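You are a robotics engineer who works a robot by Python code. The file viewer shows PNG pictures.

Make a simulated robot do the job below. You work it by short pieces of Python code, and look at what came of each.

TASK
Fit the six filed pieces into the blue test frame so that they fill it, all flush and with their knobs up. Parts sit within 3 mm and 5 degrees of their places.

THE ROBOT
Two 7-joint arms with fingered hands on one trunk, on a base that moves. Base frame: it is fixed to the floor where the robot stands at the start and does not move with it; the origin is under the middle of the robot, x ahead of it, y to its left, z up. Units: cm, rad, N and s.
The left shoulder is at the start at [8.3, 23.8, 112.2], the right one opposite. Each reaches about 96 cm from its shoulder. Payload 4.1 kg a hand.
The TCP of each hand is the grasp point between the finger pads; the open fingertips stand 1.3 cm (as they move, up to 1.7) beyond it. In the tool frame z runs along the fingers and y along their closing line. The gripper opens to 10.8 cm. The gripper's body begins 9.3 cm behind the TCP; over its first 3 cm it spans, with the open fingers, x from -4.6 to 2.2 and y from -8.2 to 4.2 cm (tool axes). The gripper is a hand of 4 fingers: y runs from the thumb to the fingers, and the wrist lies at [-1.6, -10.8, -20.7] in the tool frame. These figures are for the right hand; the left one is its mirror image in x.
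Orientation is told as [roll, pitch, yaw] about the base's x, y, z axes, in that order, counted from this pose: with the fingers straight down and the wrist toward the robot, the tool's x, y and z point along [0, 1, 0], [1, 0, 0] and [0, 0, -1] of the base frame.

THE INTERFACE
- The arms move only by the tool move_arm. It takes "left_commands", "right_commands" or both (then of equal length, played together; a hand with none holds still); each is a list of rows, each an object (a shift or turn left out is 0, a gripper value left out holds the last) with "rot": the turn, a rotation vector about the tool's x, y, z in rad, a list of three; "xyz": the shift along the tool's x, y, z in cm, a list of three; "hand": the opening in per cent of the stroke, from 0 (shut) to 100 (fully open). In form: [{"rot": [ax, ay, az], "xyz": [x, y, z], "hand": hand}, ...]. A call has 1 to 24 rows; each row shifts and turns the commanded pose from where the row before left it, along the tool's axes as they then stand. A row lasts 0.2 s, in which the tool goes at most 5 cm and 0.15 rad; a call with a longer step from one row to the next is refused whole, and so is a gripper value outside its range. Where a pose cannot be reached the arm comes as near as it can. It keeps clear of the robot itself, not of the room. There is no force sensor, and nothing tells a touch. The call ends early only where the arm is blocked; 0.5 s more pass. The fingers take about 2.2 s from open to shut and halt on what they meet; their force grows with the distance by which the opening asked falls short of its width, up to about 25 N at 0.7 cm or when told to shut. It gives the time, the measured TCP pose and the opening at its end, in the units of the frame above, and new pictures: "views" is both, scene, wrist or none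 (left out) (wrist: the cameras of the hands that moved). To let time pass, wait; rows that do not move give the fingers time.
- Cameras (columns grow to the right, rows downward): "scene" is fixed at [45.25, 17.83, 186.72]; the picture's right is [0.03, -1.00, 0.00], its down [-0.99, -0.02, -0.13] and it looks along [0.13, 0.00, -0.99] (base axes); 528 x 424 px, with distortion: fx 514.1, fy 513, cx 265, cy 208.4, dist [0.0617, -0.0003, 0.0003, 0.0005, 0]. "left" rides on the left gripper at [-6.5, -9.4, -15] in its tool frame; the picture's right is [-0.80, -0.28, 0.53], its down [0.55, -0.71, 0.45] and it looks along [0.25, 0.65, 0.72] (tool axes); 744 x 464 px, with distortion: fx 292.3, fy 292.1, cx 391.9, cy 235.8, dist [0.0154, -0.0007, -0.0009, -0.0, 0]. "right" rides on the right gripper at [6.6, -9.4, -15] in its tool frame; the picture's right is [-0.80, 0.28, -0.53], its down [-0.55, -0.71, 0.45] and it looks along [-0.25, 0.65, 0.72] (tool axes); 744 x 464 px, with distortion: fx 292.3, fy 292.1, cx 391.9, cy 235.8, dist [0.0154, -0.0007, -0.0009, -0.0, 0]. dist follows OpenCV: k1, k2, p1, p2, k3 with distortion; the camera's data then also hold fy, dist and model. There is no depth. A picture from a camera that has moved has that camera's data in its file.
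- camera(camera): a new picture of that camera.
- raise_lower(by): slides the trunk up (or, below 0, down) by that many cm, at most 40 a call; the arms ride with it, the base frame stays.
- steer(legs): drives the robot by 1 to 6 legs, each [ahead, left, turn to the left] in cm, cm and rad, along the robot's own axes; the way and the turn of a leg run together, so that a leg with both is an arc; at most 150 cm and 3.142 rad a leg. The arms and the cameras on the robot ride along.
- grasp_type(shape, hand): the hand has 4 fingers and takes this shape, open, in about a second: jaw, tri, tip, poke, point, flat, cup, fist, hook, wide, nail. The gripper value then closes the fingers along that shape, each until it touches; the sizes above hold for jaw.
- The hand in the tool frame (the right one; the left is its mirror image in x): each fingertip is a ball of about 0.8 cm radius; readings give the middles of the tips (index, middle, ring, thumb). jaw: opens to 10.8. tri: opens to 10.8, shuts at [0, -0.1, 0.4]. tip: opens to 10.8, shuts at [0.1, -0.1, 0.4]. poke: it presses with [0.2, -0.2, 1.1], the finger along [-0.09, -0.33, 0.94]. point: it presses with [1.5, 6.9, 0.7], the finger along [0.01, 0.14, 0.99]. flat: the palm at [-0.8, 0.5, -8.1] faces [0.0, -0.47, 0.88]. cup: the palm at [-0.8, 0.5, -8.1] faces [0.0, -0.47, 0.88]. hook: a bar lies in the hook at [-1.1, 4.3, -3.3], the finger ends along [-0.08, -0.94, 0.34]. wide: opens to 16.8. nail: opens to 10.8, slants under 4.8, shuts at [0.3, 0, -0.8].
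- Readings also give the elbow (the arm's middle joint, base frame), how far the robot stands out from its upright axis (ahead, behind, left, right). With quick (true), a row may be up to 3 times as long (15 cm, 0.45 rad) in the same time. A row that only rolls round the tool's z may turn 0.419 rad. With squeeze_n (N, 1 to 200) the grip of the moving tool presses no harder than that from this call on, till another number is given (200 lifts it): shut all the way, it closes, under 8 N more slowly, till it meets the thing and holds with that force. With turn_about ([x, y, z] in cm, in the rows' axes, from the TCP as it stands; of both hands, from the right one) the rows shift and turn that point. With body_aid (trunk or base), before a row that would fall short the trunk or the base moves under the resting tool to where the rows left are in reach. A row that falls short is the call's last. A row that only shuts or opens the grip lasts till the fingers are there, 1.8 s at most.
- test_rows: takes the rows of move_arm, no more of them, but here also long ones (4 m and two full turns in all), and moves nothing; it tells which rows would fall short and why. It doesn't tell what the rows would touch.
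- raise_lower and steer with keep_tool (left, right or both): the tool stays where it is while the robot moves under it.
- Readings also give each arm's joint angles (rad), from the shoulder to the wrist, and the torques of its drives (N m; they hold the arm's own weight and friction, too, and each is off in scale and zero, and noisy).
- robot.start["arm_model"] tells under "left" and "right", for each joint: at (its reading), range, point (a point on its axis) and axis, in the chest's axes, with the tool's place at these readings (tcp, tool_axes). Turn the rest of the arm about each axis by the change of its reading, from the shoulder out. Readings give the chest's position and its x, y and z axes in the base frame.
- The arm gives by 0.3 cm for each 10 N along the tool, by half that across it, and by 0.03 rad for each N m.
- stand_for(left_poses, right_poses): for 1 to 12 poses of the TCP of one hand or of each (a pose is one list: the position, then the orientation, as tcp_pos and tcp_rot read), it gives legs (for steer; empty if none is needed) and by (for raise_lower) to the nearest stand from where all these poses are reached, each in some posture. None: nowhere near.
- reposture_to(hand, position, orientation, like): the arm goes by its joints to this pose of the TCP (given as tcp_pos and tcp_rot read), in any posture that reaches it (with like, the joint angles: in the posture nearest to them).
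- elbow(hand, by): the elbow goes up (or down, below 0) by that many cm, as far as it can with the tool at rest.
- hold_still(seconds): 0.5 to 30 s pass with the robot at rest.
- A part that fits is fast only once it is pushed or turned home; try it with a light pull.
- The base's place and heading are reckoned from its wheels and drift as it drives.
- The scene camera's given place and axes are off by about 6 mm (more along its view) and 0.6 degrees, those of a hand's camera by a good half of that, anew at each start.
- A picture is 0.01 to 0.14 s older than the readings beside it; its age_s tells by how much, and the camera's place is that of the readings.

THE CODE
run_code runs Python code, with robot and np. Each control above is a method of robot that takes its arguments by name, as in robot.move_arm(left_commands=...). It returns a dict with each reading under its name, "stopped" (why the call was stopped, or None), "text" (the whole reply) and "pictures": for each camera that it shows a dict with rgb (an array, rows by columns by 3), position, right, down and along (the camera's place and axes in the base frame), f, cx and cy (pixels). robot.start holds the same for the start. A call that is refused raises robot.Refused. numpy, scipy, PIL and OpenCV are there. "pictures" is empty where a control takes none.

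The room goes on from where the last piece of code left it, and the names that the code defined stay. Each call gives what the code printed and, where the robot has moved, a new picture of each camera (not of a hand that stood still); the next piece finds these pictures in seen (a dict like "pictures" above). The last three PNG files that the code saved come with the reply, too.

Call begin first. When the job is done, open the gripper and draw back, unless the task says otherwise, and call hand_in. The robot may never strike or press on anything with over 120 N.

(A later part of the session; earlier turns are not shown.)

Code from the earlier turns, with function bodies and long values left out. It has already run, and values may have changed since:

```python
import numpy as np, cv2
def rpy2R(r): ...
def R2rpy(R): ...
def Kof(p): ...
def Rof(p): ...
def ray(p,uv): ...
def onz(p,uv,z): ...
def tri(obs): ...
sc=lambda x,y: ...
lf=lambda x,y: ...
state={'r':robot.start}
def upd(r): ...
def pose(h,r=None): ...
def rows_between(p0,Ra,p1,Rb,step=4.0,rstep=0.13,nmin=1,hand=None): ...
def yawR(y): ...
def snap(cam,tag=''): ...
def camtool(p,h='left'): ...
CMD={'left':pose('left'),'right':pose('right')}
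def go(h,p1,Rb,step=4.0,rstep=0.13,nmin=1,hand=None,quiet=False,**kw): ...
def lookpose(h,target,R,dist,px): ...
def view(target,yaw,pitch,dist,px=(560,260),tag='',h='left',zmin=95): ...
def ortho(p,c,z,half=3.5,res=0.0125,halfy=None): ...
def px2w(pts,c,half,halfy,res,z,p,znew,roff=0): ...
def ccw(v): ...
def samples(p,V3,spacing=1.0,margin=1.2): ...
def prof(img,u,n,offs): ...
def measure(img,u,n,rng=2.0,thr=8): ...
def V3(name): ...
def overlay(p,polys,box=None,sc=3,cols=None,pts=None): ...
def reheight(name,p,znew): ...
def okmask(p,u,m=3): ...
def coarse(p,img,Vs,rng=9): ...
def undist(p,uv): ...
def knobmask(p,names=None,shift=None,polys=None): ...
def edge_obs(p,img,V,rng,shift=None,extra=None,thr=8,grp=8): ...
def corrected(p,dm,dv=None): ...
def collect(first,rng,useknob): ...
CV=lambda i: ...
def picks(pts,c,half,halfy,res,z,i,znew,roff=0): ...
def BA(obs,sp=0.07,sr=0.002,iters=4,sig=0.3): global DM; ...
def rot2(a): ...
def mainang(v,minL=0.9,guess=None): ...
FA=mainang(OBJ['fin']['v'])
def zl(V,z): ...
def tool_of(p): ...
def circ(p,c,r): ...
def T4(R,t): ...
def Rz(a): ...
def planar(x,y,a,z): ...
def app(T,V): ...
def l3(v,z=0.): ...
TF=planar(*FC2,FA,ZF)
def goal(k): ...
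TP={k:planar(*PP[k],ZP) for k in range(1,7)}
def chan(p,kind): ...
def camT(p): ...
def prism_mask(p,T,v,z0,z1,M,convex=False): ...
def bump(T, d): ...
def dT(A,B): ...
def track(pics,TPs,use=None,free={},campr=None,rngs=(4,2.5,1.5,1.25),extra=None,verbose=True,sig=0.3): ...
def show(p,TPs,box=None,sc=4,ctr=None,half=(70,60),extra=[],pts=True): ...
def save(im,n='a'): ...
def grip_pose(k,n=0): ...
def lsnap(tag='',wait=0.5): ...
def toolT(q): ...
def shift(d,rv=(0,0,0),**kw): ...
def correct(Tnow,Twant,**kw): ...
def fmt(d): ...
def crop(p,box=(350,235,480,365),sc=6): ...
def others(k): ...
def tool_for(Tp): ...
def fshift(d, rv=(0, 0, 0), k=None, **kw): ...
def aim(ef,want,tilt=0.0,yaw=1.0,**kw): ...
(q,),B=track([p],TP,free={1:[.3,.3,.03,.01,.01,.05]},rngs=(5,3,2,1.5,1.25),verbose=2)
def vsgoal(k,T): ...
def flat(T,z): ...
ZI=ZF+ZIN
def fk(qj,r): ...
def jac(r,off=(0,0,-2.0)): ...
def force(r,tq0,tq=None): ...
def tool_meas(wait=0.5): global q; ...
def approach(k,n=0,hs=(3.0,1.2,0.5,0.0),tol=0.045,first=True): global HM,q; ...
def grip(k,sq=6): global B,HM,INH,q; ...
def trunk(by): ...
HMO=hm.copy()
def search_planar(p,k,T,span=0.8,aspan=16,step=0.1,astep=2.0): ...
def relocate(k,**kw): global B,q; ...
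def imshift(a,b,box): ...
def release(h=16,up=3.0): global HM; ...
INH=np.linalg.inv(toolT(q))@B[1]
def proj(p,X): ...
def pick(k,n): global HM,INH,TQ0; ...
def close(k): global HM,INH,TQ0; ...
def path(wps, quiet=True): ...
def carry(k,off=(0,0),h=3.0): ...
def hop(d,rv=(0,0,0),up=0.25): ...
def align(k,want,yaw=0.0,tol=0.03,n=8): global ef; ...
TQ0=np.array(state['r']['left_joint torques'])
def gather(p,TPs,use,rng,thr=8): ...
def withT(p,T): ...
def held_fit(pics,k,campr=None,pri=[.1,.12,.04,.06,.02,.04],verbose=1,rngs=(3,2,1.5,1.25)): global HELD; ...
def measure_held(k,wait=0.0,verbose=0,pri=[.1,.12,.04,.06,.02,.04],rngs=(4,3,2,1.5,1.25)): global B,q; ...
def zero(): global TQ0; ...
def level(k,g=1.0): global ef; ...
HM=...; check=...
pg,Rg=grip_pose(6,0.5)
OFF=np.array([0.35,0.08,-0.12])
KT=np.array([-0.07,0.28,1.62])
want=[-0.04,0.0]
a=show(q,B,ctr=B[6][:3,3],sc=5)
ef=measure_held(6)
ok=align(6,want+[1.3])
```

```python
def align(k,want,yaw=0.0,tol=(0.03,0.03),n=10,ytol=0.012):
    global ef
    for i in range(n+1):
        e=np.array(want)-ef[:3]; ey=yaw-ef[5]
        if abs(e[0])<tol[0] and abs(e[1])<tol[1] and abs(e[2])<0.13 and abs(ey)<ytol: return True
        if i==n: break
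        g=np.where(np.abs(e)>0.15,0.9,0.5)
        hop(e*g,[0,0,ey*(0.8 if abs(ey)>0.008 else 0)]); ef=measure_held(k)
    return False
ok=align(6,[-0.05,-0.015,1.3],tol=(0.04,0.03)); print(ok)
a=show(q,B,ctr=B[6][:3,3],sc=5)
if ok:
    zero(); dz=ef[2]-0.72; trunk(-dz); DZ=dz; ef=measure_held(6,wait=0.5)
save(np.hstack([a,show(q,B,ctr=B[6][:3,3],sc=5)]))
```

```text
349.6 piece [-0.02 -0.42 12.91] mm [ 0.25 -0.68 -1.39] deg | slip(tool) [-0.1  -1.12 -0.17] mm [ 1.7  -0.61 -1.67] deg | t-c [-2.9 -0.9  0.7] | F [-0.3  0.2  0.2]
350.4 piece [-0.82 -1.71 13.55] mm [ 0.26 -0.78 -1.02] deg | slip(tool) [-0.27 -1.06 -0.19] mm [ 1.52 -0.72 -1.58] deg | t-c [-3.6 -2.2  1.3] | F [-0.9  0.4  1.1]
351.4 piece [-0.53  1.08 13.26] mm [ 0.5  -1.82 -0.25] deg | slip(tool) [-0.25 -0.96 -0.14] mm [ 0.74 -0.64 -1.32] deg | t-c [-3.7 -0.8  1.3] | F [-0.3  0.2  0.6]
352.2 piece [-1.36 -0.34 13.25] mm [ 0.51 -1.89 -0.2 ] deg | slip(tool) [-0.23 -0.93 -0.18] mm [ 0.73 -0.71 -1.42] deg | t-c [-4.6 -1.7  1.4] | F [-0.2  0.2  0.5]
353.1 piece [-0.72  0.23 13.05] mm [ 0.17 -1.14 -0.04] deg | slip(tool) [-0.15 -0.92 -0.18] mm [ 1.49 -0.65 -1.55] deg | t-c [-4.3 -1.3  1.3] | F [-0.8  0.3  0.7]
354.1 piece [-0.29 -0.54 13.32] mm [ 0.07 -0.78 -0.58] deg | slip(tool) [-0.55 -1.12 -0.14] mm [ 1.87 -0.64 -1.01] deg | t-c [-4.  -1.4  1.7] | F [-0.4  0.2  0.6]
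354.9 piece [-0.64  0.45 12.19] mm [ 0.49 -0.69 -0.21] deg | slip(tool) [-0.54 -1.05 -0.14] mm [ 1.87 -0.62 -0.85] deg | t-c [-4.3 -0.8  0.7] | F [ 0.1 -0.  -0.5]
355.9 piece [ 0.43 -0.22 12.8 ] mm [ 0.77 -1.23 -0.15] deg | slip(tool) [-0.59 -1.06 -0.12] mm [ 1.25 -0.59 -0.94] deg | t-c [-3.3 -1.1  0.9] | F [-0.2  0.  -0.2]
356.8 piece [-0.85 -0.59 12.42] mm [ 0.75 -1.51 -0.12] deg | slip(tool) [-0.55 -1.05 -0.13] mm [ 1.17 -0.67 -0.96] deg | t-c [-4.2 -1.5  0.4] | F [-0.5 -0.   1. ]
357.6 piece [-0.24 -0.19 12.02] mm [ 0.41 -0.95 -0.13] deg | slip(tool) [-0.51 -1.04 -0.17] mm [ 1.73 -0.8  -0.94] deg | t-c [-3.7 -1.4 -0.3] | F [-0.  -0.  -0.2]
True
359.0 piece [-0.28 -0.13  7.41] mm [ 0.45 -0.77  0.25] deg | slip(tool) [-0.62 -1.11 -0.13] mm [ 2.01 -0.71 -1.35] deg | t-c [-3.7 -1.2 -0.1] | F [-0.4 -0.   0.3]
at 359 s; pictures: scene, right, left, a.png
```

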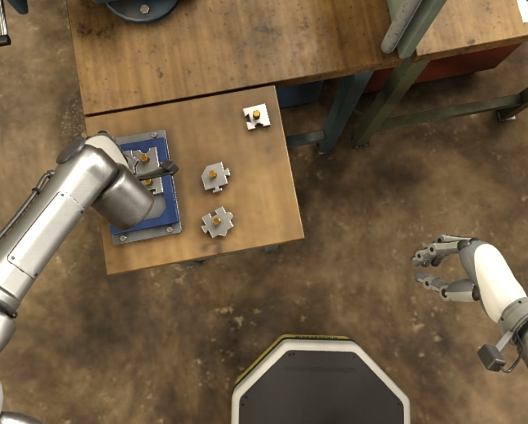

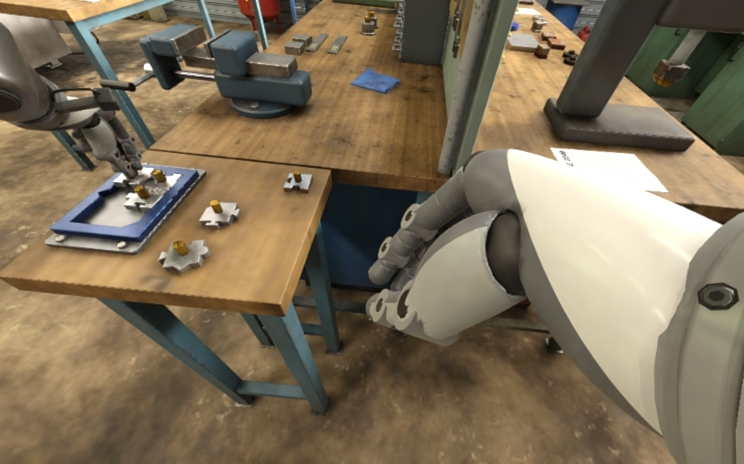

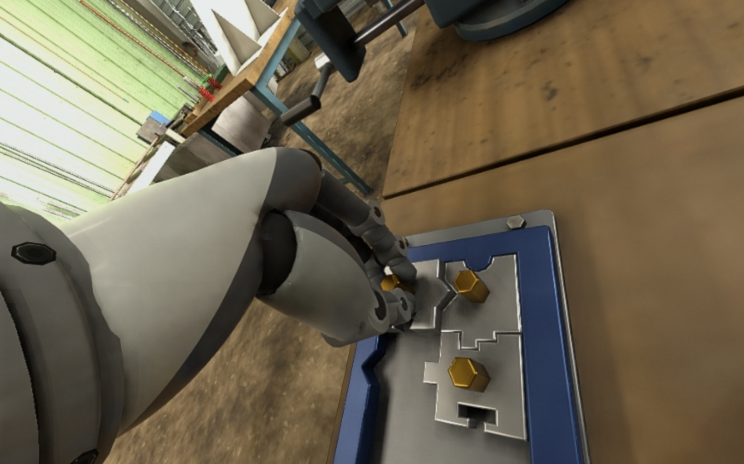

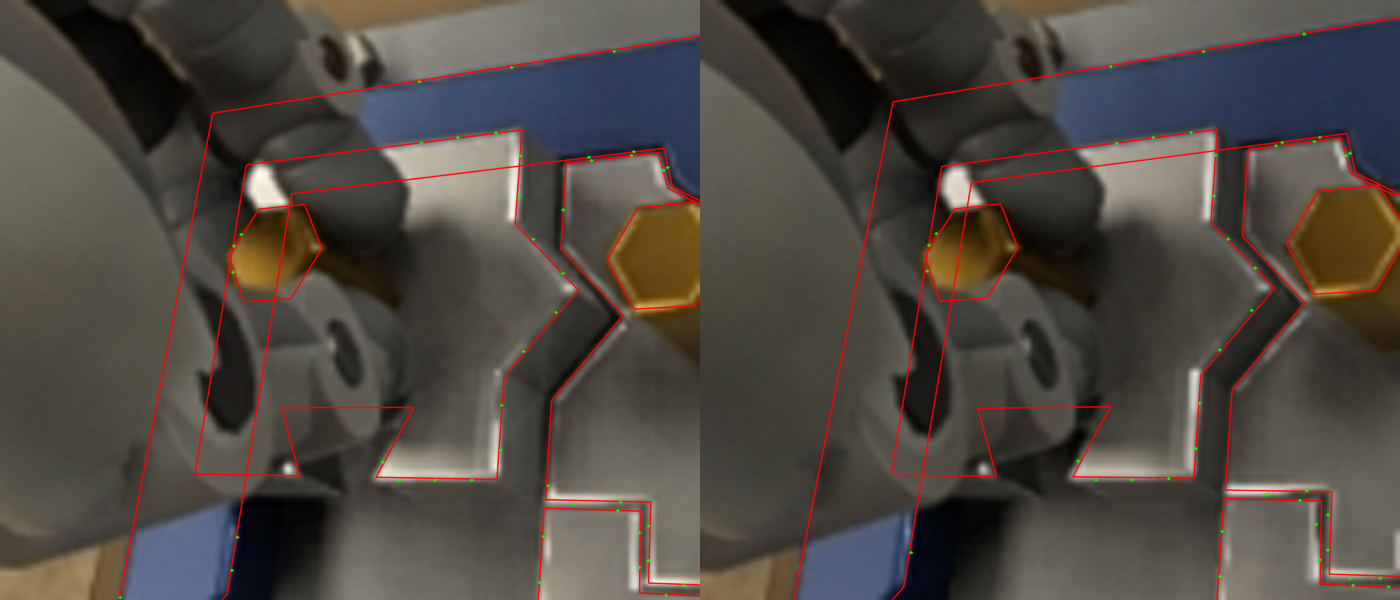

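```python
def finish(k):
    global ef,HM,DZ
    dz=ef[2]-0.02; trunk(-dz); DZ+=dz; ef=measure_held(k,wait=0.5)
    save(show(q,B,ctr=B[k][:3,3],sc=5))
    return ef[2]<0.2
def letgo(k):
    global HM,DZ
    upd(robot.move_arm(left_commands=[{'hand':8}])); upd(robot.hold_still(seconds=0.5))
    upd(robot.move_arm(left_commands=[{'hand':16}])); upd(robot.hold_still(seconds=0.5)); HM=HMO
    trunk(DZ); DZ=0; shift([0,0,1.5],step=1,quiet=True); TP[k]=goal(k)
    p=lsnap('after'); (qq,),Bq=track([p],TP,free={j:[.1,.1,.001,.0001,.0001,.03] for j in IN+[k]},rngs=(3,2,1.5,1.25))
    for j in IN+[k]: print('  near view',j,fmt(vsgoal(j,Bq[j])))
    IN.append(k); shift([0,0,3],step=1.5,quiet=True)
IN=[1,4]
if finish(6):
    letgo(6); TPold=dict(TP)
    check(IN,tg=app(TF,np.array([[2.,0,0]]))[0],yaw=50)
    save(ortho(q,TF[:2,3],ZI,half=9,halfy=7,res=0.016),'b')
```

```text
360.4 piece [-0.46 -0.36  0.94] mm [ 0.62 -0.09 -0.02] deg | slip(tool) [-0.58 -1.29 -0.02] mm [ 2.37 -0.22 -1.02] deg | t-c [-3.7 -1.4  0.8] | F [-0.2  0.1  1. ]
fit [0:f n47 0.21] [0:1 n34 0.16] [0:4 n46 0.19] [0:6 n16 0.25]
  near view 1 [ 0.17 -0.24  0.  ] mm [ 0.  -0.   0.4] deg
  near view 4 [ 0.03  0.15 -0.  ] mm [-0.   -0.   -0.26] deg
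  near view 6 [ 0.17 -0.62 -0.  ] mm [ 0.  -0.  -1.4] deg
left at [58.62 53.15 93.41] err [-0.3   0.04 -0.16] [-0.12  0.11 -0.38] t 368.1
fit [0:f n66 0.18] [0:1 n28 0.22] [0:4 n53 0.22] [0:6 n33 0.18]
1 [-0.26 -0.02 -0.  ] mm [ 0.    0.   -0.16] deg
4 [-0.11  0.33 -0.  ] mm [ 0.   -0.   -0.61] deg
6 [-0.03 -0.17 -0.  ] mm [ 0.    0.   -0.33] deg
at 369 s; pictures: scene, right, left, a.png, b.png
```

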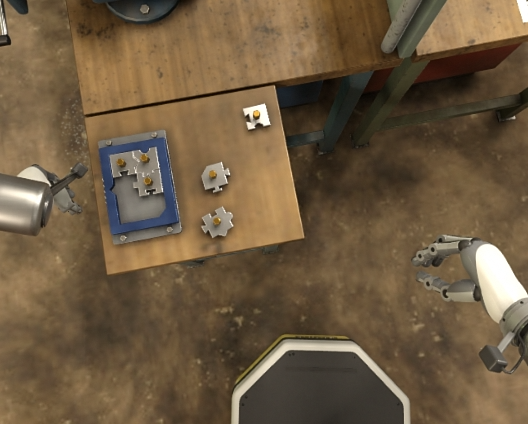

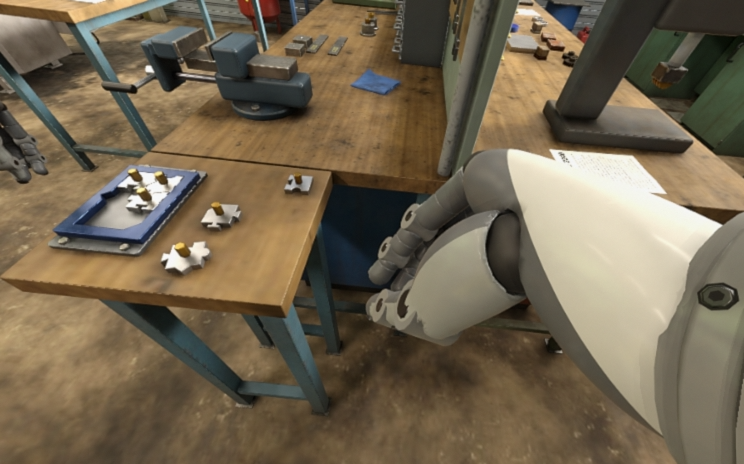

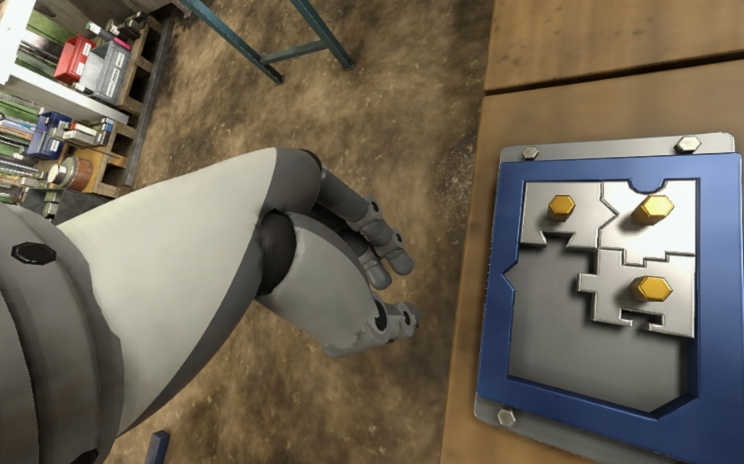

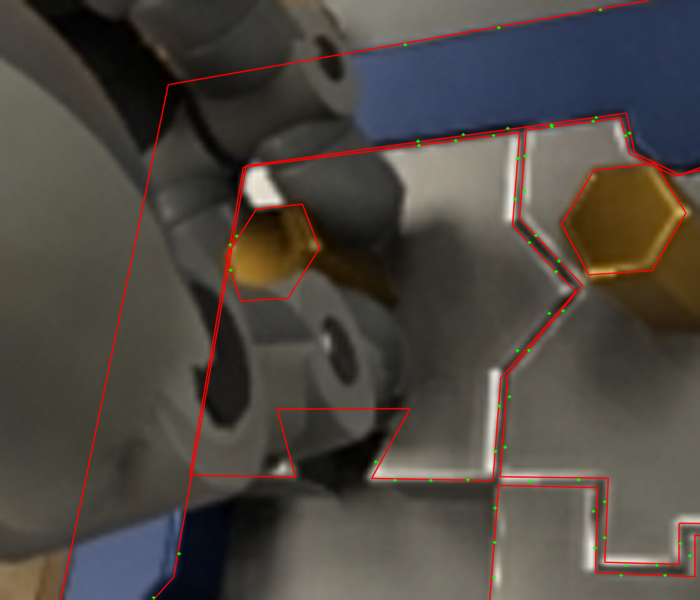

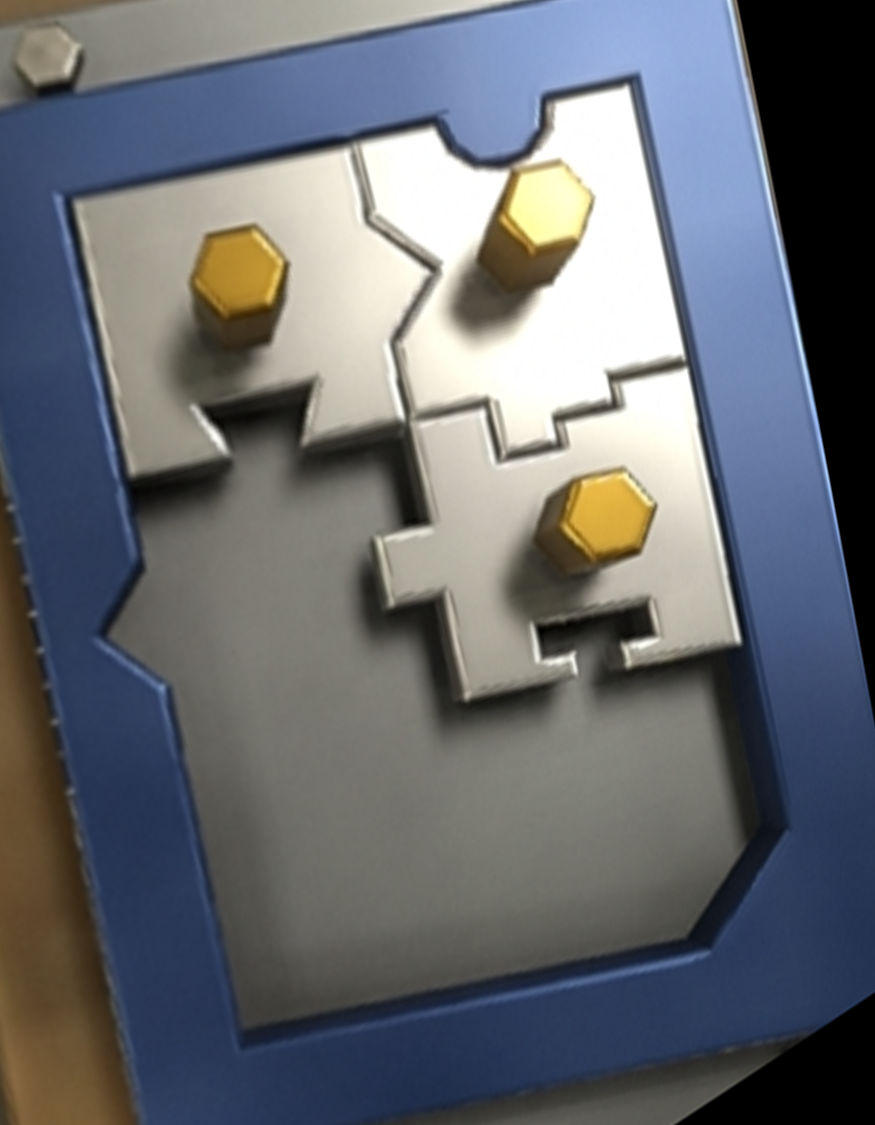

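```python
TP[1]=goal(1)@planar(0.0,-0.01,0,0); TP[4]=goal(4)@planar(-0.007,0.022,-0.008,0); TP[6]=goal(6)@planar(0,-0.025,-0.008,0)
def align(k,want,yaw=0.0,tol=(0.03,0.03),n=10,ytol=0.011):
    global ef
    Rf=TF[:3,:3]; L=[];Y=[]
    for i in range(n+1):
        e=np.array(want)-ef[:3]; ey=yaw-ef[5]
        if abs(e[0])<tol[0] and abs(e[1])<tol[1] and abs(e[2])<0.13 and abs(ey)<ytol: return True
        if i==n: break
        pc=Rf.T@(CMD['left'][0]+CMD['left'][1]@INH[:3,3]); L.append(ef[:3]-pc)
        d=np.array(want)-np.mean(L[-4:],0)-pc
        hop(d,[0,0,ey*(0.75 if abs(ey)>0.007 else 0)]); ef=measure_held(k)
    return False
Tg=pick(5,0.5); a=show(q,TP,ctr=TP[5][:3,3],sc=5)
close(5); save(np.hstack([a,show(q,TP,ctr=TP[5][:3,3],sc=5)]))
```

```text
left at [56.62 26.95 95.57] err [-0.44 -0.03  0.08] [-0.11 -0.2  -0.15] t 373.6
[1.93, 0.904, -2.171, 1.386, -0.915, 1.735, 0.012] [40.46, 38.94, 129.99]
fit [0:f n50 0.23] [0:1 n20 0.48] [0:3 n56 0.26] [0:4 n44 0.36] [0:5 n20 0.13] [0:6 n21 0.34]
piece moved [ 0.17 -0.11  0.  ] mm [ 0.    0.   -0.03] deg
3.0 tool axes [  0.46  -1.1  -29.09] [-0.04 -0.23 -0.11]
1.2 tool axes [ -0.35   0.26 -13.34] [-0.08 -0.02 -0.04]
0.5 tool axes [ 0.16 -0.24 -4.3 ] [-0.07  0.12 -0.07]
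0.0 tool axes [ 0.23 -0.4   0.49] [-0.09  0.1  -0.05]
fit [0:f n51 0.33] [0:1 n23 0.36] [0:3 n60 0.26] [0:4 n49 0.38] [0:5 n24 0.13] [0:6 n16 0.29]
score 0.82 vs place [ -97.78 -161.9    -7.89] mm [  0.    -0.   109.77] deg
in hand [-0.099  0.244  1.556] 0.84 [[-0.87, 1.01, 0.45], [0.85, 0.86, 0.34], [2.76, -0.4, -7.16], [-0.15, -1.14, 0.15]]
at 382 s; pictures: scene, left, a.png
```

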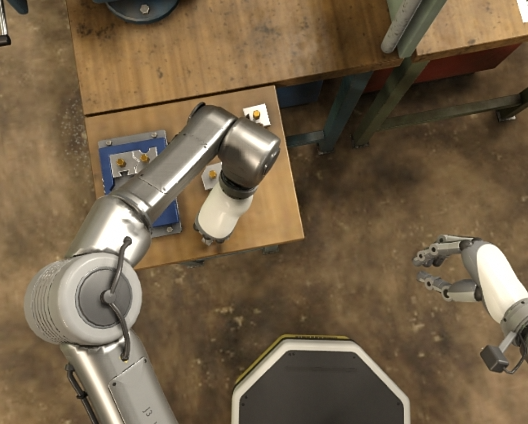

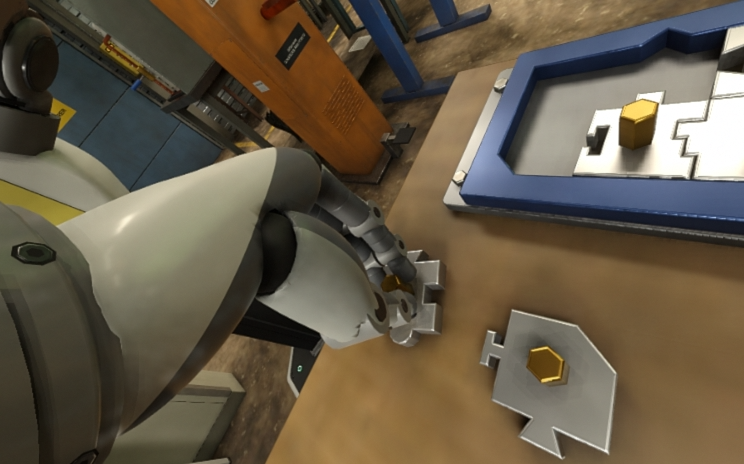

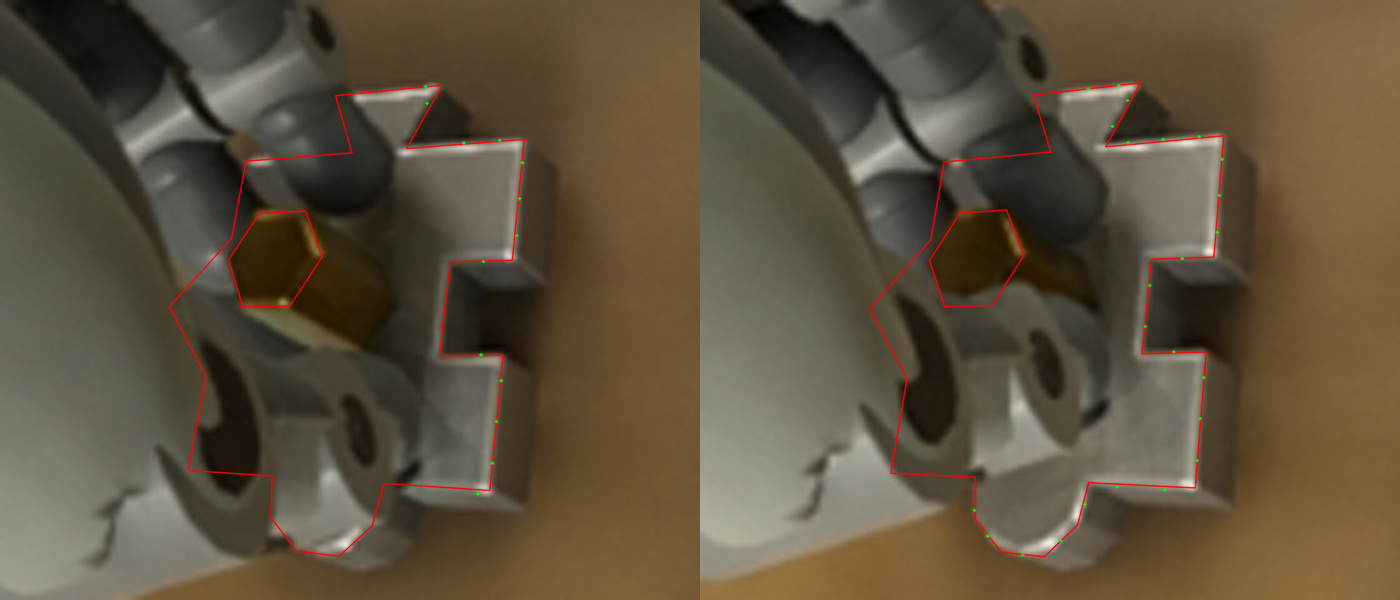

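```python
def bring(k,want,yaw=0.0,tol=(0.03,0.03)):
    global ef,DZ
    carry(k,want); zero()
    ef=measure_held(k)
    e2=ef.copy(); e2[5]-=yaw
    aim(e2,list(want)+[1.5],step=0.5,tilt=0.75); zero(); ef=measure_held(k)
    ok=align(k,list(want)+[1.3],yaw=yaw,tol=tol); print(ok)
    a=show(q,B,ctr=B[k][:3,3],sc=5)
    if ok:
        zero(); dz=ef[2]-0.72; trunk(-dz); DZ=dz; ef=measure_held(k,wait=0.5)
    save(np.hstack([a,show(q,B,ctr=B[k][:3,3],sc=5)]))
    return ok
ok=bring(5,[-0.01,-0.015],yaw=-0.003)
```

```text
387.6 piece [-0.44 -0.54 26.69] mm [-0.91  3.77  1.81] deg | slip(tool) [-0.23 -0.77  0.15] mm [ 4.12  0.73 -1.98] deg | t-c [-3.4  0.  -2. ] | F [0. 0. 0.]
388.7 piece [ 0.73  0.22 16.66] mm [ 0.22 -0.13 -0.27] deg | slip(tool) [-0.38 -0.58  0.17] mm [ 2.99  0.45 -1.68] deg | t-c [-2.8  0.4 -0.3] | F [0. 0. 0.]
389.6 piece [-0.67 -0.63 14.26] mm [-0.3  -0.05 -0.6 ] deg | slip(tool) [-0.39 -0.46  0.16] mm [ 2.51  0.48 -1.51] deg | t-c [-3.4  0.1  1. ] | F [-0.6  0.3  0.2]
390.5 piece [-0.08 -0.9  12.87] mm [ 0.33 -0.38 -0.57] deg | slip(tool) [-0.39 -0.49  0.16] mm [ 2.59  0.49 -1.57] deg | t-c [-3.1 -0.6  0.2] | F [-0.5  0.2  0.3]
391.4 piece [-0.62 -0.26 12.38] mm [ 0.51 -0.36 -0.62] deg | slip(tool) [-0.37 -0.49  0.16] mm [ 2.6   0.6  -1.59] deg | t-c [-3.7 -0.2 -0.3] | F [ 0.3  0.1 -0.4]
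392.3 piece [ 0.25 -0.7  12.58] mm [ 0.48 -0.33 -0.04] deg | slip(tool) [-0.38 -0.48  0.18] mm [ 2.55  0.54 -1.58] deg | t-c [-2.9 -0.7 -0.3] | F [-0.3  0.3  0.3]
393.2 piece [-0.5  -0.32 13.55] mm [ 0.5  -0.31 -0.01] deg | slip(tool) [-0.38 -0.47  0.17] mm [ 2.58  0.6  -1.57] deg | t-c [-3.7 -0.6  0.7] | F [ 0.6  0.2 -0.8]
394.1 piece [-0.13 -0.16 13.63] mm [-1.01  0.13 -0.32] deg | slip(tool) [-0.72 -0.62  0.17] mm [ 2.88 -0.04 -1.3 ] deg | t-c [-3.3  0.   0.7] | F [ 0.3  0.2 -0.9]
True
395.5 piece [-0.15 -0.68  7.37] mm [-2.16  2.15  0.35] deg | slip(tool) [-0.72 -1.01  0.23] mm [ 5.16 -0.06 -1.97] deg | t-c [-2.9 -0.3  1. ] | F [-0.1  0.   1. ]
at 395 s; pictures: scene, right, left, a.png
```

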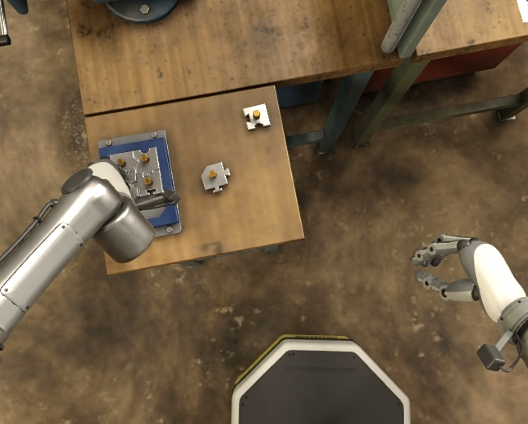

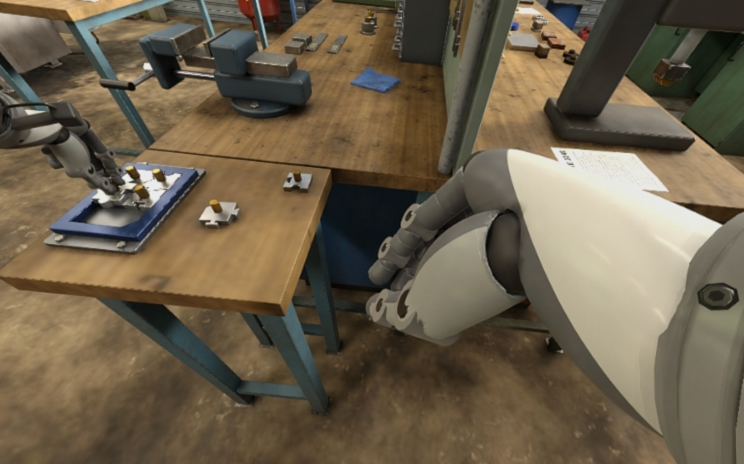

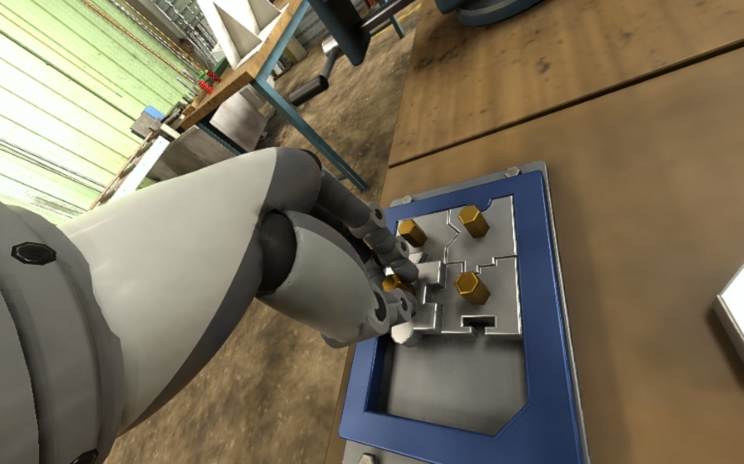

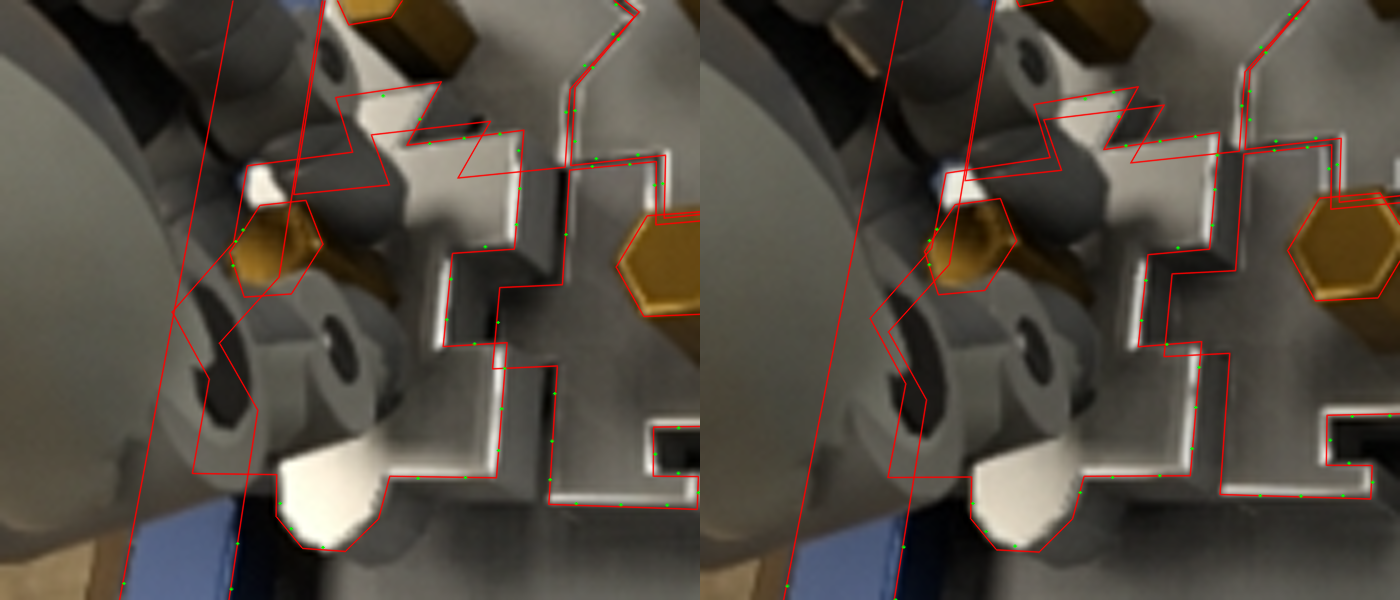

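```python
trunk(-0.3); DZ+=0.3; ef=measure_held(5,wait=0.5)
save(show(q,B,ctr=B[5][:3,3],sc=6))
F=force(state['r'],TQ0)
if ef[2]<0.55 and F[2]<3.5 and np.abs(ef[3:5]).max()<0.06:
    print(finish(5))
```

```text
396.8 piece [-0.71 -0.44  3.71] mm [-1.11  2.67  1.17] deg | slip(tool) [-0.34 -1.6   0.25] mm [ 5.9   0.44 -2.6 ] deg | t-c [-2.9 -0.4  0.4] | F [ 0.2 -0.6  0.6]
398.1 piece [-0.88 -0.4   1.28] mm [-1.12  1.62  0.82] deg | slip(tool) [-0.25 -1.37  0.29] mm [ 4.13  0.57 -2.42] deg | t-c [-3.1 -0.3  1.5] | F [-0.4 -0.6  1.2]
True
at 398 s; pictures: scene, right, left, a.png
```

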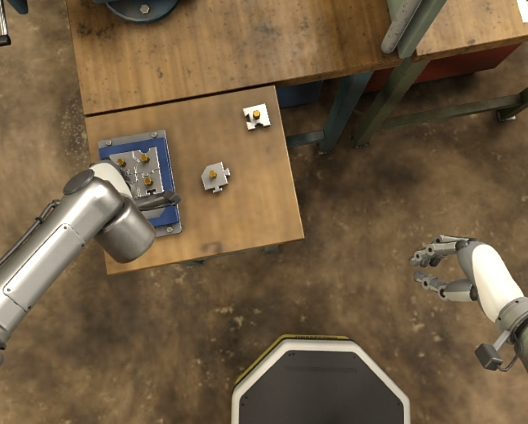

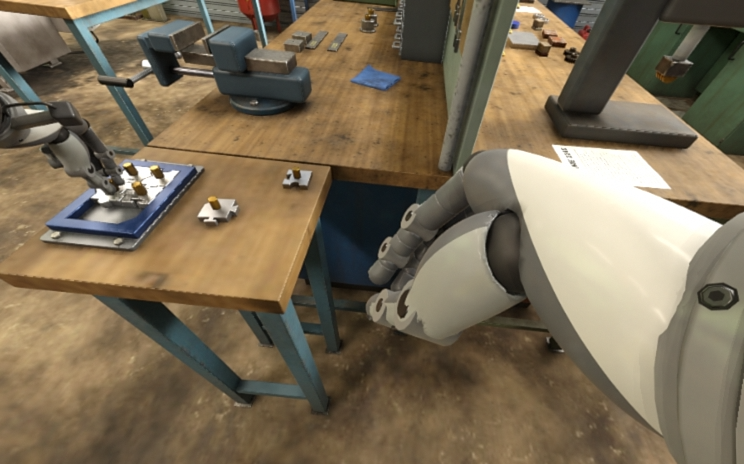

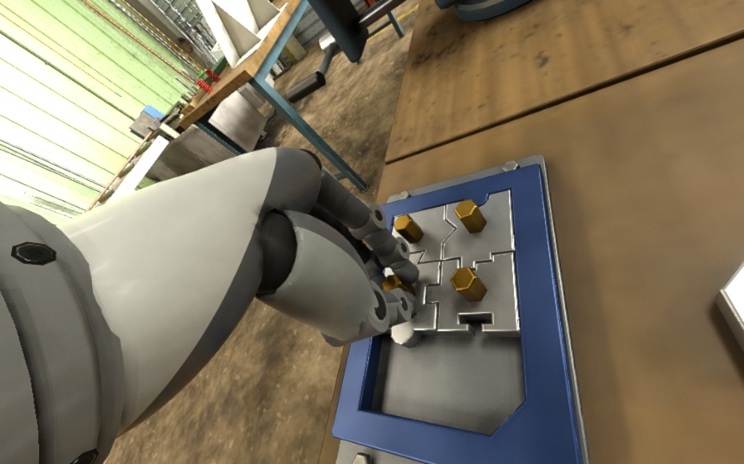

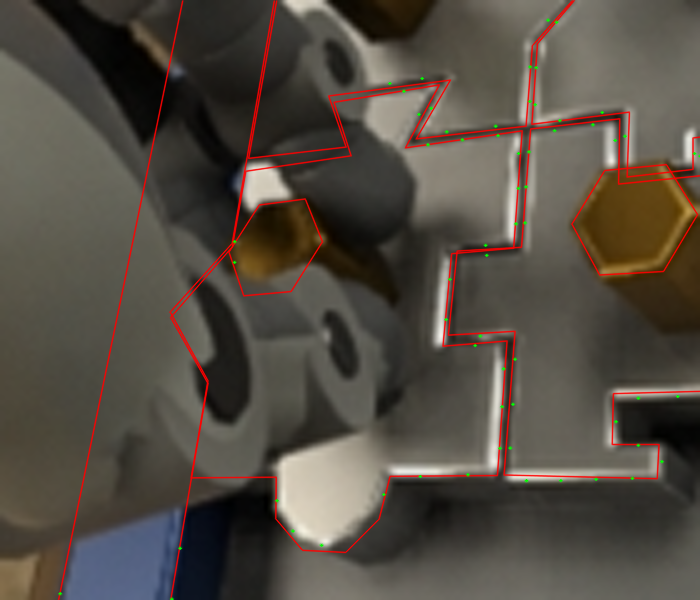

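```python
trunk(-0.08); DZ+=0.08
letgo(5); TPold=dict(TP)
check(IN,tg=app(TF,np.array([[-0.5,0,0]]))[0],yaw=55)
save(ortho(q,TF[:2,3],ZI,half=9,halfy=7,res=0.016),'b')
for k in (3,2):
  for n in (-2.5,-1.5,-0.5,0.5):
    pg,Rg=grip_pose(k,n); yw=np.degrees(R2rpy(Rg)[2])%360; print(k,n,round(yw),'-> place yaw',round((np.degrees(FA)+60*n)%360),'wrist',(pg+Rg@[1.6,-10.8,-20.7]).round(1))
```

```text
fit [0:f n54 0.27] [0:1 n28 0.15] [0:3 n11 0.19] [0:4 n39 0.22] [0:5 n20 0.22] [0:6 n17 0.12]
  near view 1 [ 0.04  0.46 -0.  ] mm [-0.    0.    0.68] deg
  near view 4 [-0.49  0.44 -0.  ] mm [-0.   0.   1.1] deg
  near view 6 [-0.05  0.65 -0.  ] mm [ 0.    0.   -0.53] deg
  near view 5 [-0.89  0.69 -0.  ] mm [-0.    0.    0.62] deg
left at [55.32 51.96 93.53] err [-0.3  -0.05 -0.04] [-0.23 -0.04 -0.23] t 407.0
fit [0:f n67 0.23] [0:1 n28 0.13] [0:4 n46 0.21] [0:5 n41 0.17] [0:6 n34 0.19]
1 [ 0.67 -0.04 -0.  ] mm [ 0.    0.   -0.06] deg
4 [-0.68  0.15 -0.  ] mm [0.   0.   0.26] deg
6 [ 0.15 -0.08 -0.  ] mm [-0.    0.   -0.22] deg
5 [-0.78  0.45 -0.  ] mm [ 0.    0.   -0.36] deg
3 -2.5 48 -> place yaw 222 wrist [ 56.9  21.1 109.3]
3 -1.5 108 -> place yaw 282 wrist [ 67.4  17.2 109.3]
3 -0.5 168 -> place yaw 342 wrist [ 76.1  24.3 109.3]
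3 0.5 228 -> place yaw 42 wrist [ 74.3  35.3 109.3]
2 -2.5 45 -> place yaw 222 wrist [ 68.8  13.4 109.3]
2 -1.5 105 -> place yaw 282 wrist [ 79.1   8.9 109.3]
2 -0.5 165 -> place yaw 342 wrist [ 88.1  15.5 109.3]
2 0.5 225 -> place yaw 42 wrist [ 86.9  26.7 109.3]
at 408 s; pictures: scene, right, left, b.png
```

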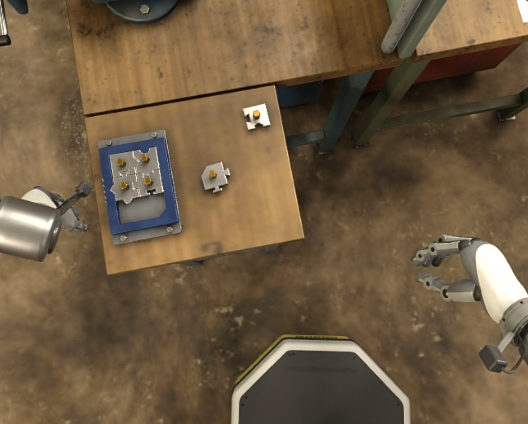

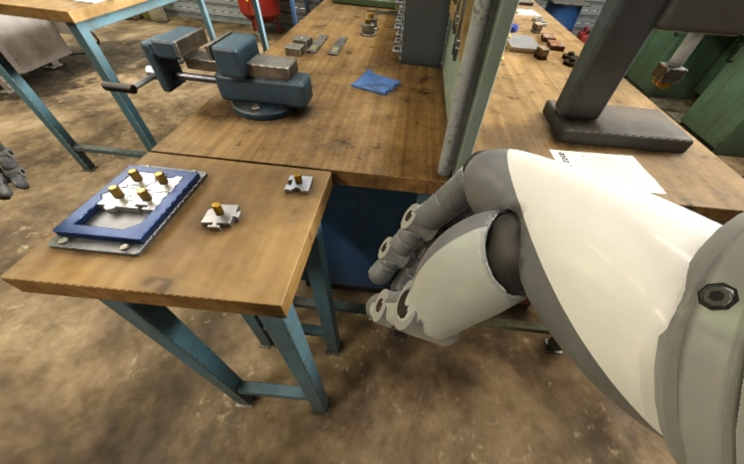

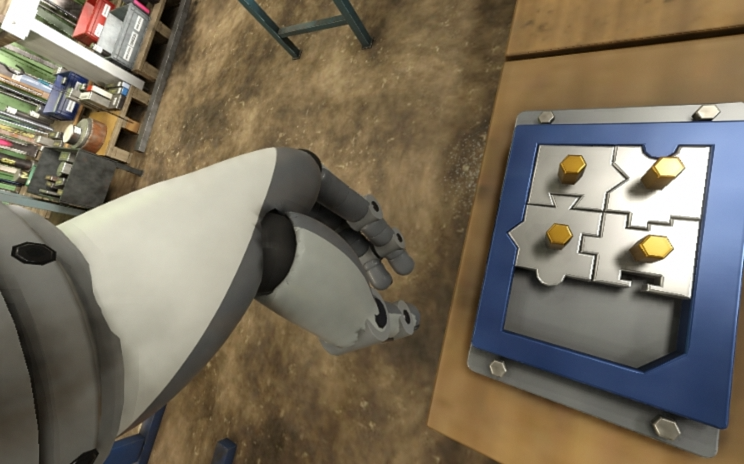

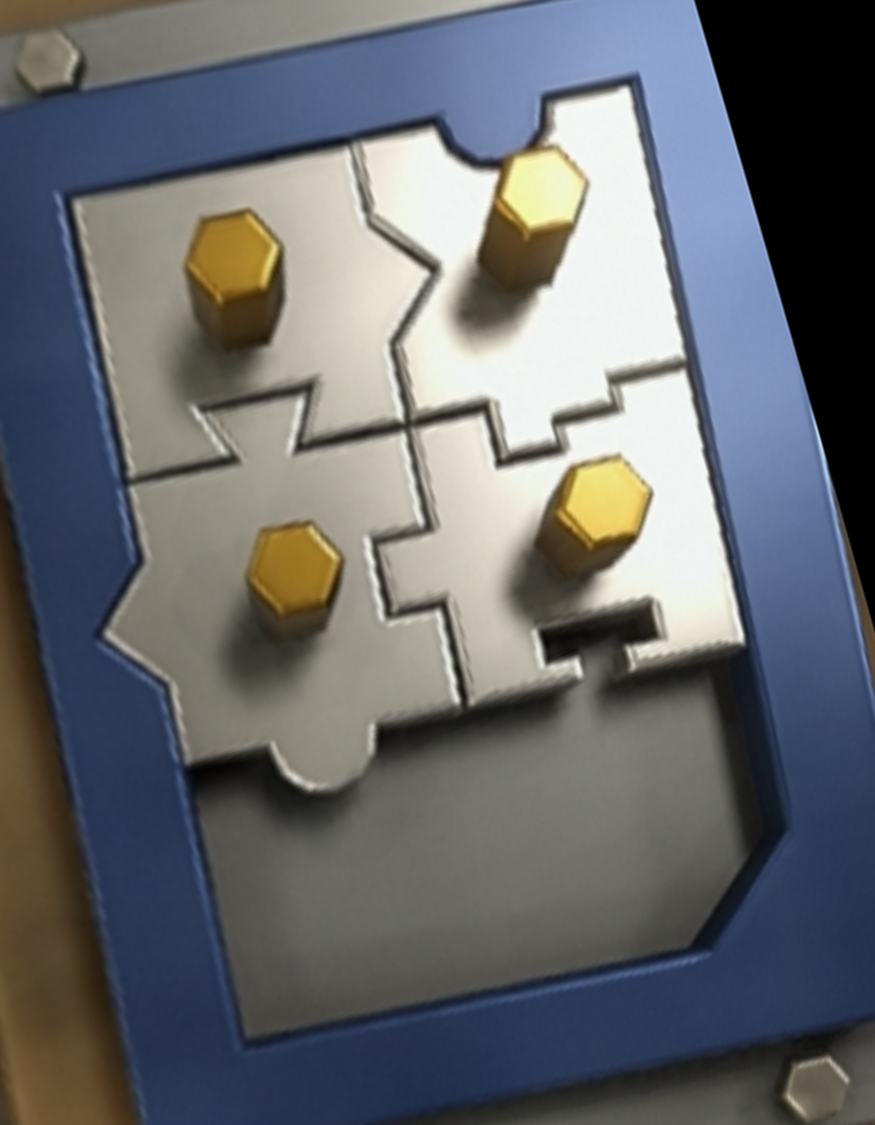

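```python
TP[1]=goal(1)@planar(0.01,0.0,0,0); TP[6]=goal(6)@planar(0.005,-0.005,-0.005,0)
KT0=KT.copy()
def seen_piece(k,ks):
    global q,B
    p=lsnap('nudge',0); (q,),B=track([p],TP,free={j:[.15,.1,.001,.0001,.0001,.02] for j in ks},rngs=(3,2,1.5,1.25),verbose=0)
    inh=np.linalg.inv(toolT(q))@B[k]
    print(state['r']['t'],' | '.join(f'{j}: {(vsgoal(j,B[j])[:2]*10).round(2)} {np.degrees(vsgoal(j,B[j])[5]):.1f}' for j in ks),'knob in tool',inh[:3,3].round(2),'F',force(state['r'],TQ0).round(1))
    return vsgoal(k,B[k]),inh[:3,3]
def nudge(k,ks):
    global KT
    KT=np.array([-0.08,-0.05,1.70]); pg,Rg=grip_pose(k,0)
    go('left',pg+[0,0,6]+OFF,Rg,step=3,quiet=True); approach(k,0,tol=0.08); KT=KT0.copy()
    zero(); e0,_=seen_piece(k,ks)
    for i in range(5):
        fshift([0.17,0,0]); e,inh=seen_piece(k,ks); F=force(state['r'],TQ0)
        if F[0]<-1.6 or inh[1]<-0.62: break
    im=show(q,B,ctr=B[k][:3,3],sc=5)
    fshift([-0.4,0,0]); shift([0,0,3.0],step=1,quiet=True); upd(robot.hold_still(seconds=0.5)); seen_piece(k,ks)
    for j in ks: TP[j]=B[j]
    return im
a=nudge(4,[4,1,5]); save(np.hstack([a,show(q,B,ctr=B[4][:3,3],sc=5)]))
```

```text
fit [0:f n48 0.17] [0:1 n11 0.32] [0:2 n30 0.12] [0:3 n33 0.31] [0:4 n24 0.14] [0:5 n13 0.47]
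piece moved [ 0.42 -0.09 -0.  ] mm [-0.    0.    0.47] deg
3.0 tool axes [  0.77  -0.76 -28.67] [-0.05  0.15 -0.06]
1.2 tool axes [  0.35   1.07 -12.59] [-0.14 -0.   -0.25]
0.5 tool axes [-0.37  0.26 -4.03] [-0.13  0.07  0.22]
0.0 tool axes [ 0.32 -0.54 -0.58] [ 0.24  0.14 -0.28]
414.9 4: [-0.18 -0.05] 0.9 | 1: [ 0.56 -0.24] 0.4 | 5: [0.11 0.53] 0.4 knob in tool [-0.12  0.01  1.76] F [0. 0. 0.]
415.4 4: [-0.21 -0.06] 0.9 | 1: [ 0.48 -0.25] 0.5 | 5: [-0.03  0.37] 0.3 knob in tool [-0.14 -0.13  1.79] F [-0.1 -0.  -0.5]
415.9 4: [-0.04 -0.  ] 0.9 | 1: [ 0.64 -0.22] 0.4 | 5: [-0.07  0.32] -0.1 knob in tool [-0.17 -0.26  1.8 ] F [-0.3 -0.3 -0.8]
416.6 4: [ 0.32 -0.09] 1.1 | 1: [ 0.49 -0.23] 0.5 | 5: [-0.02  0.18] -0.4 knob in tool [-0.15 -0.35  1.8 ] F [-2.5  0.5 -0.1]
418.8 4: [ 0.24 -0.15] 0.9 | 1: [ 0.82 -0.27] 0.4 | 5: [-0.16  0.19] -0.2 knob in tool [-0.13 -0.2   4.67] F [-0.5  0.3  0.6]
at 419 s; pictures: scene, left, a.png
```

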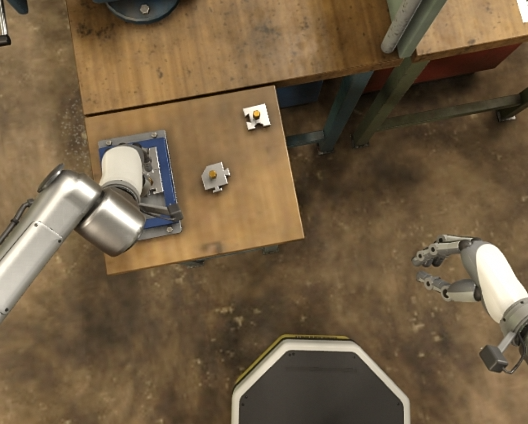

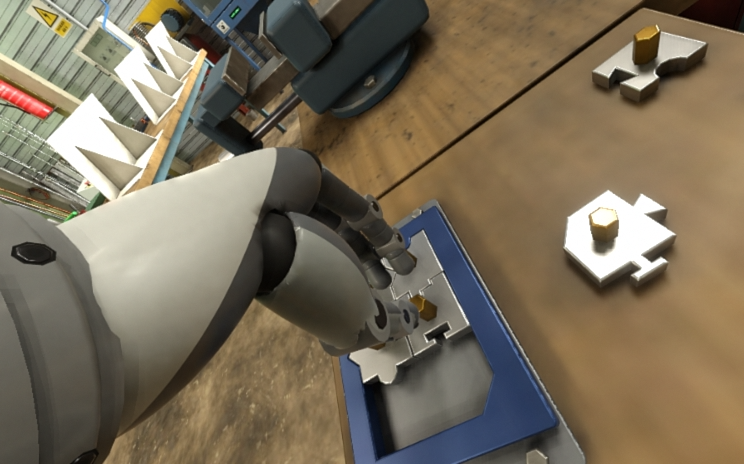

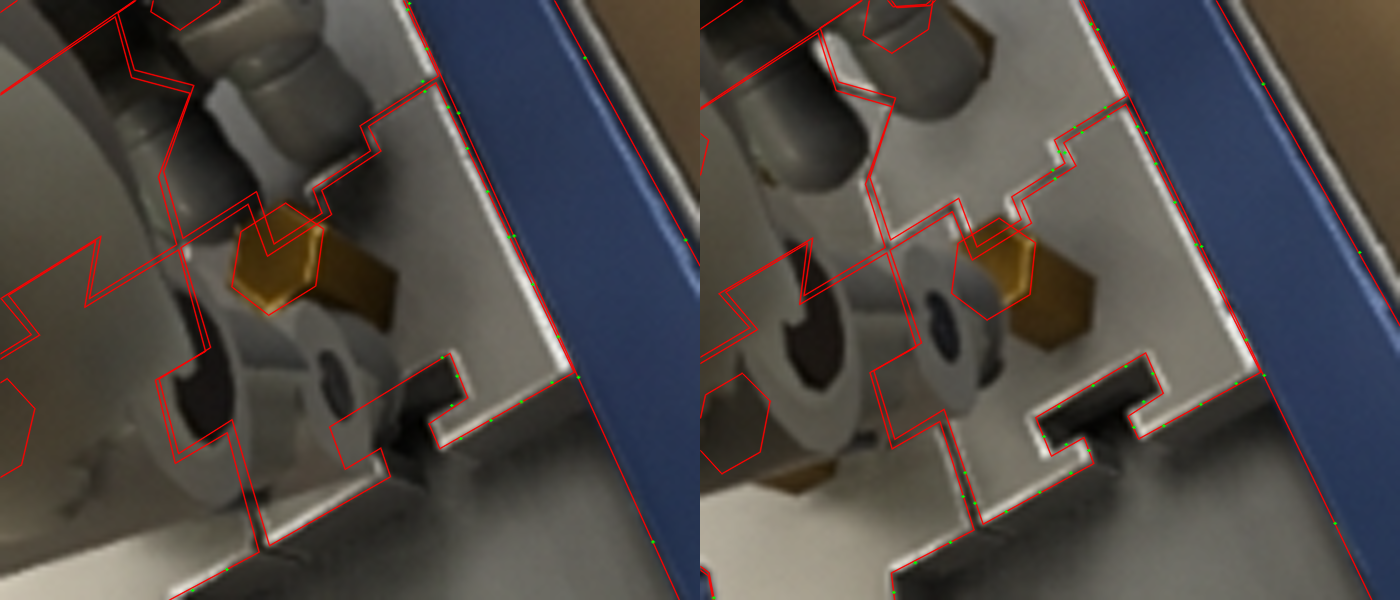

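```python
a=nudge(5,[5,4,6]); save(np.hstack([a,show(q,B,ctr=B[5][:3,3],sc=5)]))
shift([0,0,3],step=1.5,quiet=True)
check(IN,tg=app(TF,np.array([[-0.5,0,0]]))[0],yaw=55); qa=q
save(ortho(q,TF[:2,3],ZI,half=9,halfy=7,res=0.016),'b')
check(IN,tg=app(TF,np.array([[-1,-1,0]]))[0],yaw=125); qb=q
save(ortho(q,TF[:2,3],ZI,half=9,halfy=7,res=0.016),'c')
```

```text
fit [0:f n54 0.17] [0:1 n22 0.25] [0:2 n23 0.12] [0:3 n30 0.46] [0:4 n38 0.24] [0:5 n21 0.21] [0:6 n9 0.19]
piece moved [-0.08  0.06 -0.  ] mm [0.   0.   0.18] deg
3.0 tool axes [  1.28   1.95 -28.53] [-0.3   0.19 -0.32]
1.2 tool axes [ -1.37  -2.21 -13.02] [ 0.21 -0.22 -0.03]
0.5 tool axes [ 0.48  0.47 -4.71] [0.18 0.4  0.06]
0.0 tool axes [ 0.25 -0.36 -0.16] [-0.41 -0.1   0.05]
425.4 5: [-0.08  0.28] 0.0 | 4: [0.44 0.03] 1.0 | 6: [0.39 0.14] -0.1 knob in tool [-0.1   0.    1.73] F [0. 0. 0.]
425.9 5: [-0.11  0.21] 0.1 | 4: [ 0.43 -0.01] 1.0 | 6: [0.41 0.1 ] -0.1 knob in tool [-0.16 -0.17  1.76] F [-0.6 -0.1 -0.5]
426.5 5: [0.45 0.23] 0.2 | 4: [ 0.49 -0.  ] 1.1 | 6: [0.47 0.12] 0.0 knob in tool [-0.13 -0.23  1.74] F [-1.4  0.5  0.2]
427.1 5: [ 0.64 -0.03] 0.4 | 4: [ 0.55 -0.07] 0.9 | 6: [0.52 0.05] 0.1 knob in tool [-0.11 -0.39  1.74] F [-1.8  0.2 -0.2]
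429.4 5: [0.72 0.13] 0.4 | 4: [ 0.48 -0.08] 0.7 | 6: [ 1.02 -0.2 ] 0.1 knob in tool [-0.06 -0.06  4.79] F [ 0.3  0.1 -0.5]
left at [55.31 51.84 93.7 ] err [-0.31 -0.17  0.13] [-0.12 -0.18 -0.33] t 432.0
fit [0:f n69 0.24] [0:1 n30 0.12] [0:4 n45 0.26] [0:5 n42 0.16] [0:6 n33 0.19]
1 [ 0.81 -0.13 -0.  ] mm [ 0.    0.   -0.12] deg
4 [-0.14 -0.01 -0.  ] mm [0.   0.   0.31] deg
6 [ 0.68 -0.27 -0.  ] mm [-0.    0.    0.05] deg
5 [ 0.14  0.14 -0.  ] mm [0.   0.   0.08] deg
left at [50.92 37.67 93.69] err [-0.26 -0.26  0.12] [-0.07  0.22 -0.17] t 435.0
fit [0:f n51 0.19] [0:1 n29 0.18] [0:3 n8 0.27] [0:4 n47 0.18] [0:5 n43 0.14] [0:6 n32 0.25]
1 [ 0.5  -0.18 -0.  ] mm [-0.    0.    0.46] deg
4 [ 0.31 -0.16 -0.  ] mm [0.   0.   0.52] deg
6 [ 0.57 -0.16 -0.  ] mm [-0.    0.    0.43] deg
5 [ 0.43  0.14 -0.  ] mm [-0.    0.    0.16] deg
at 436 s; pictures: scene, left, a.png, b.png, c.png
```

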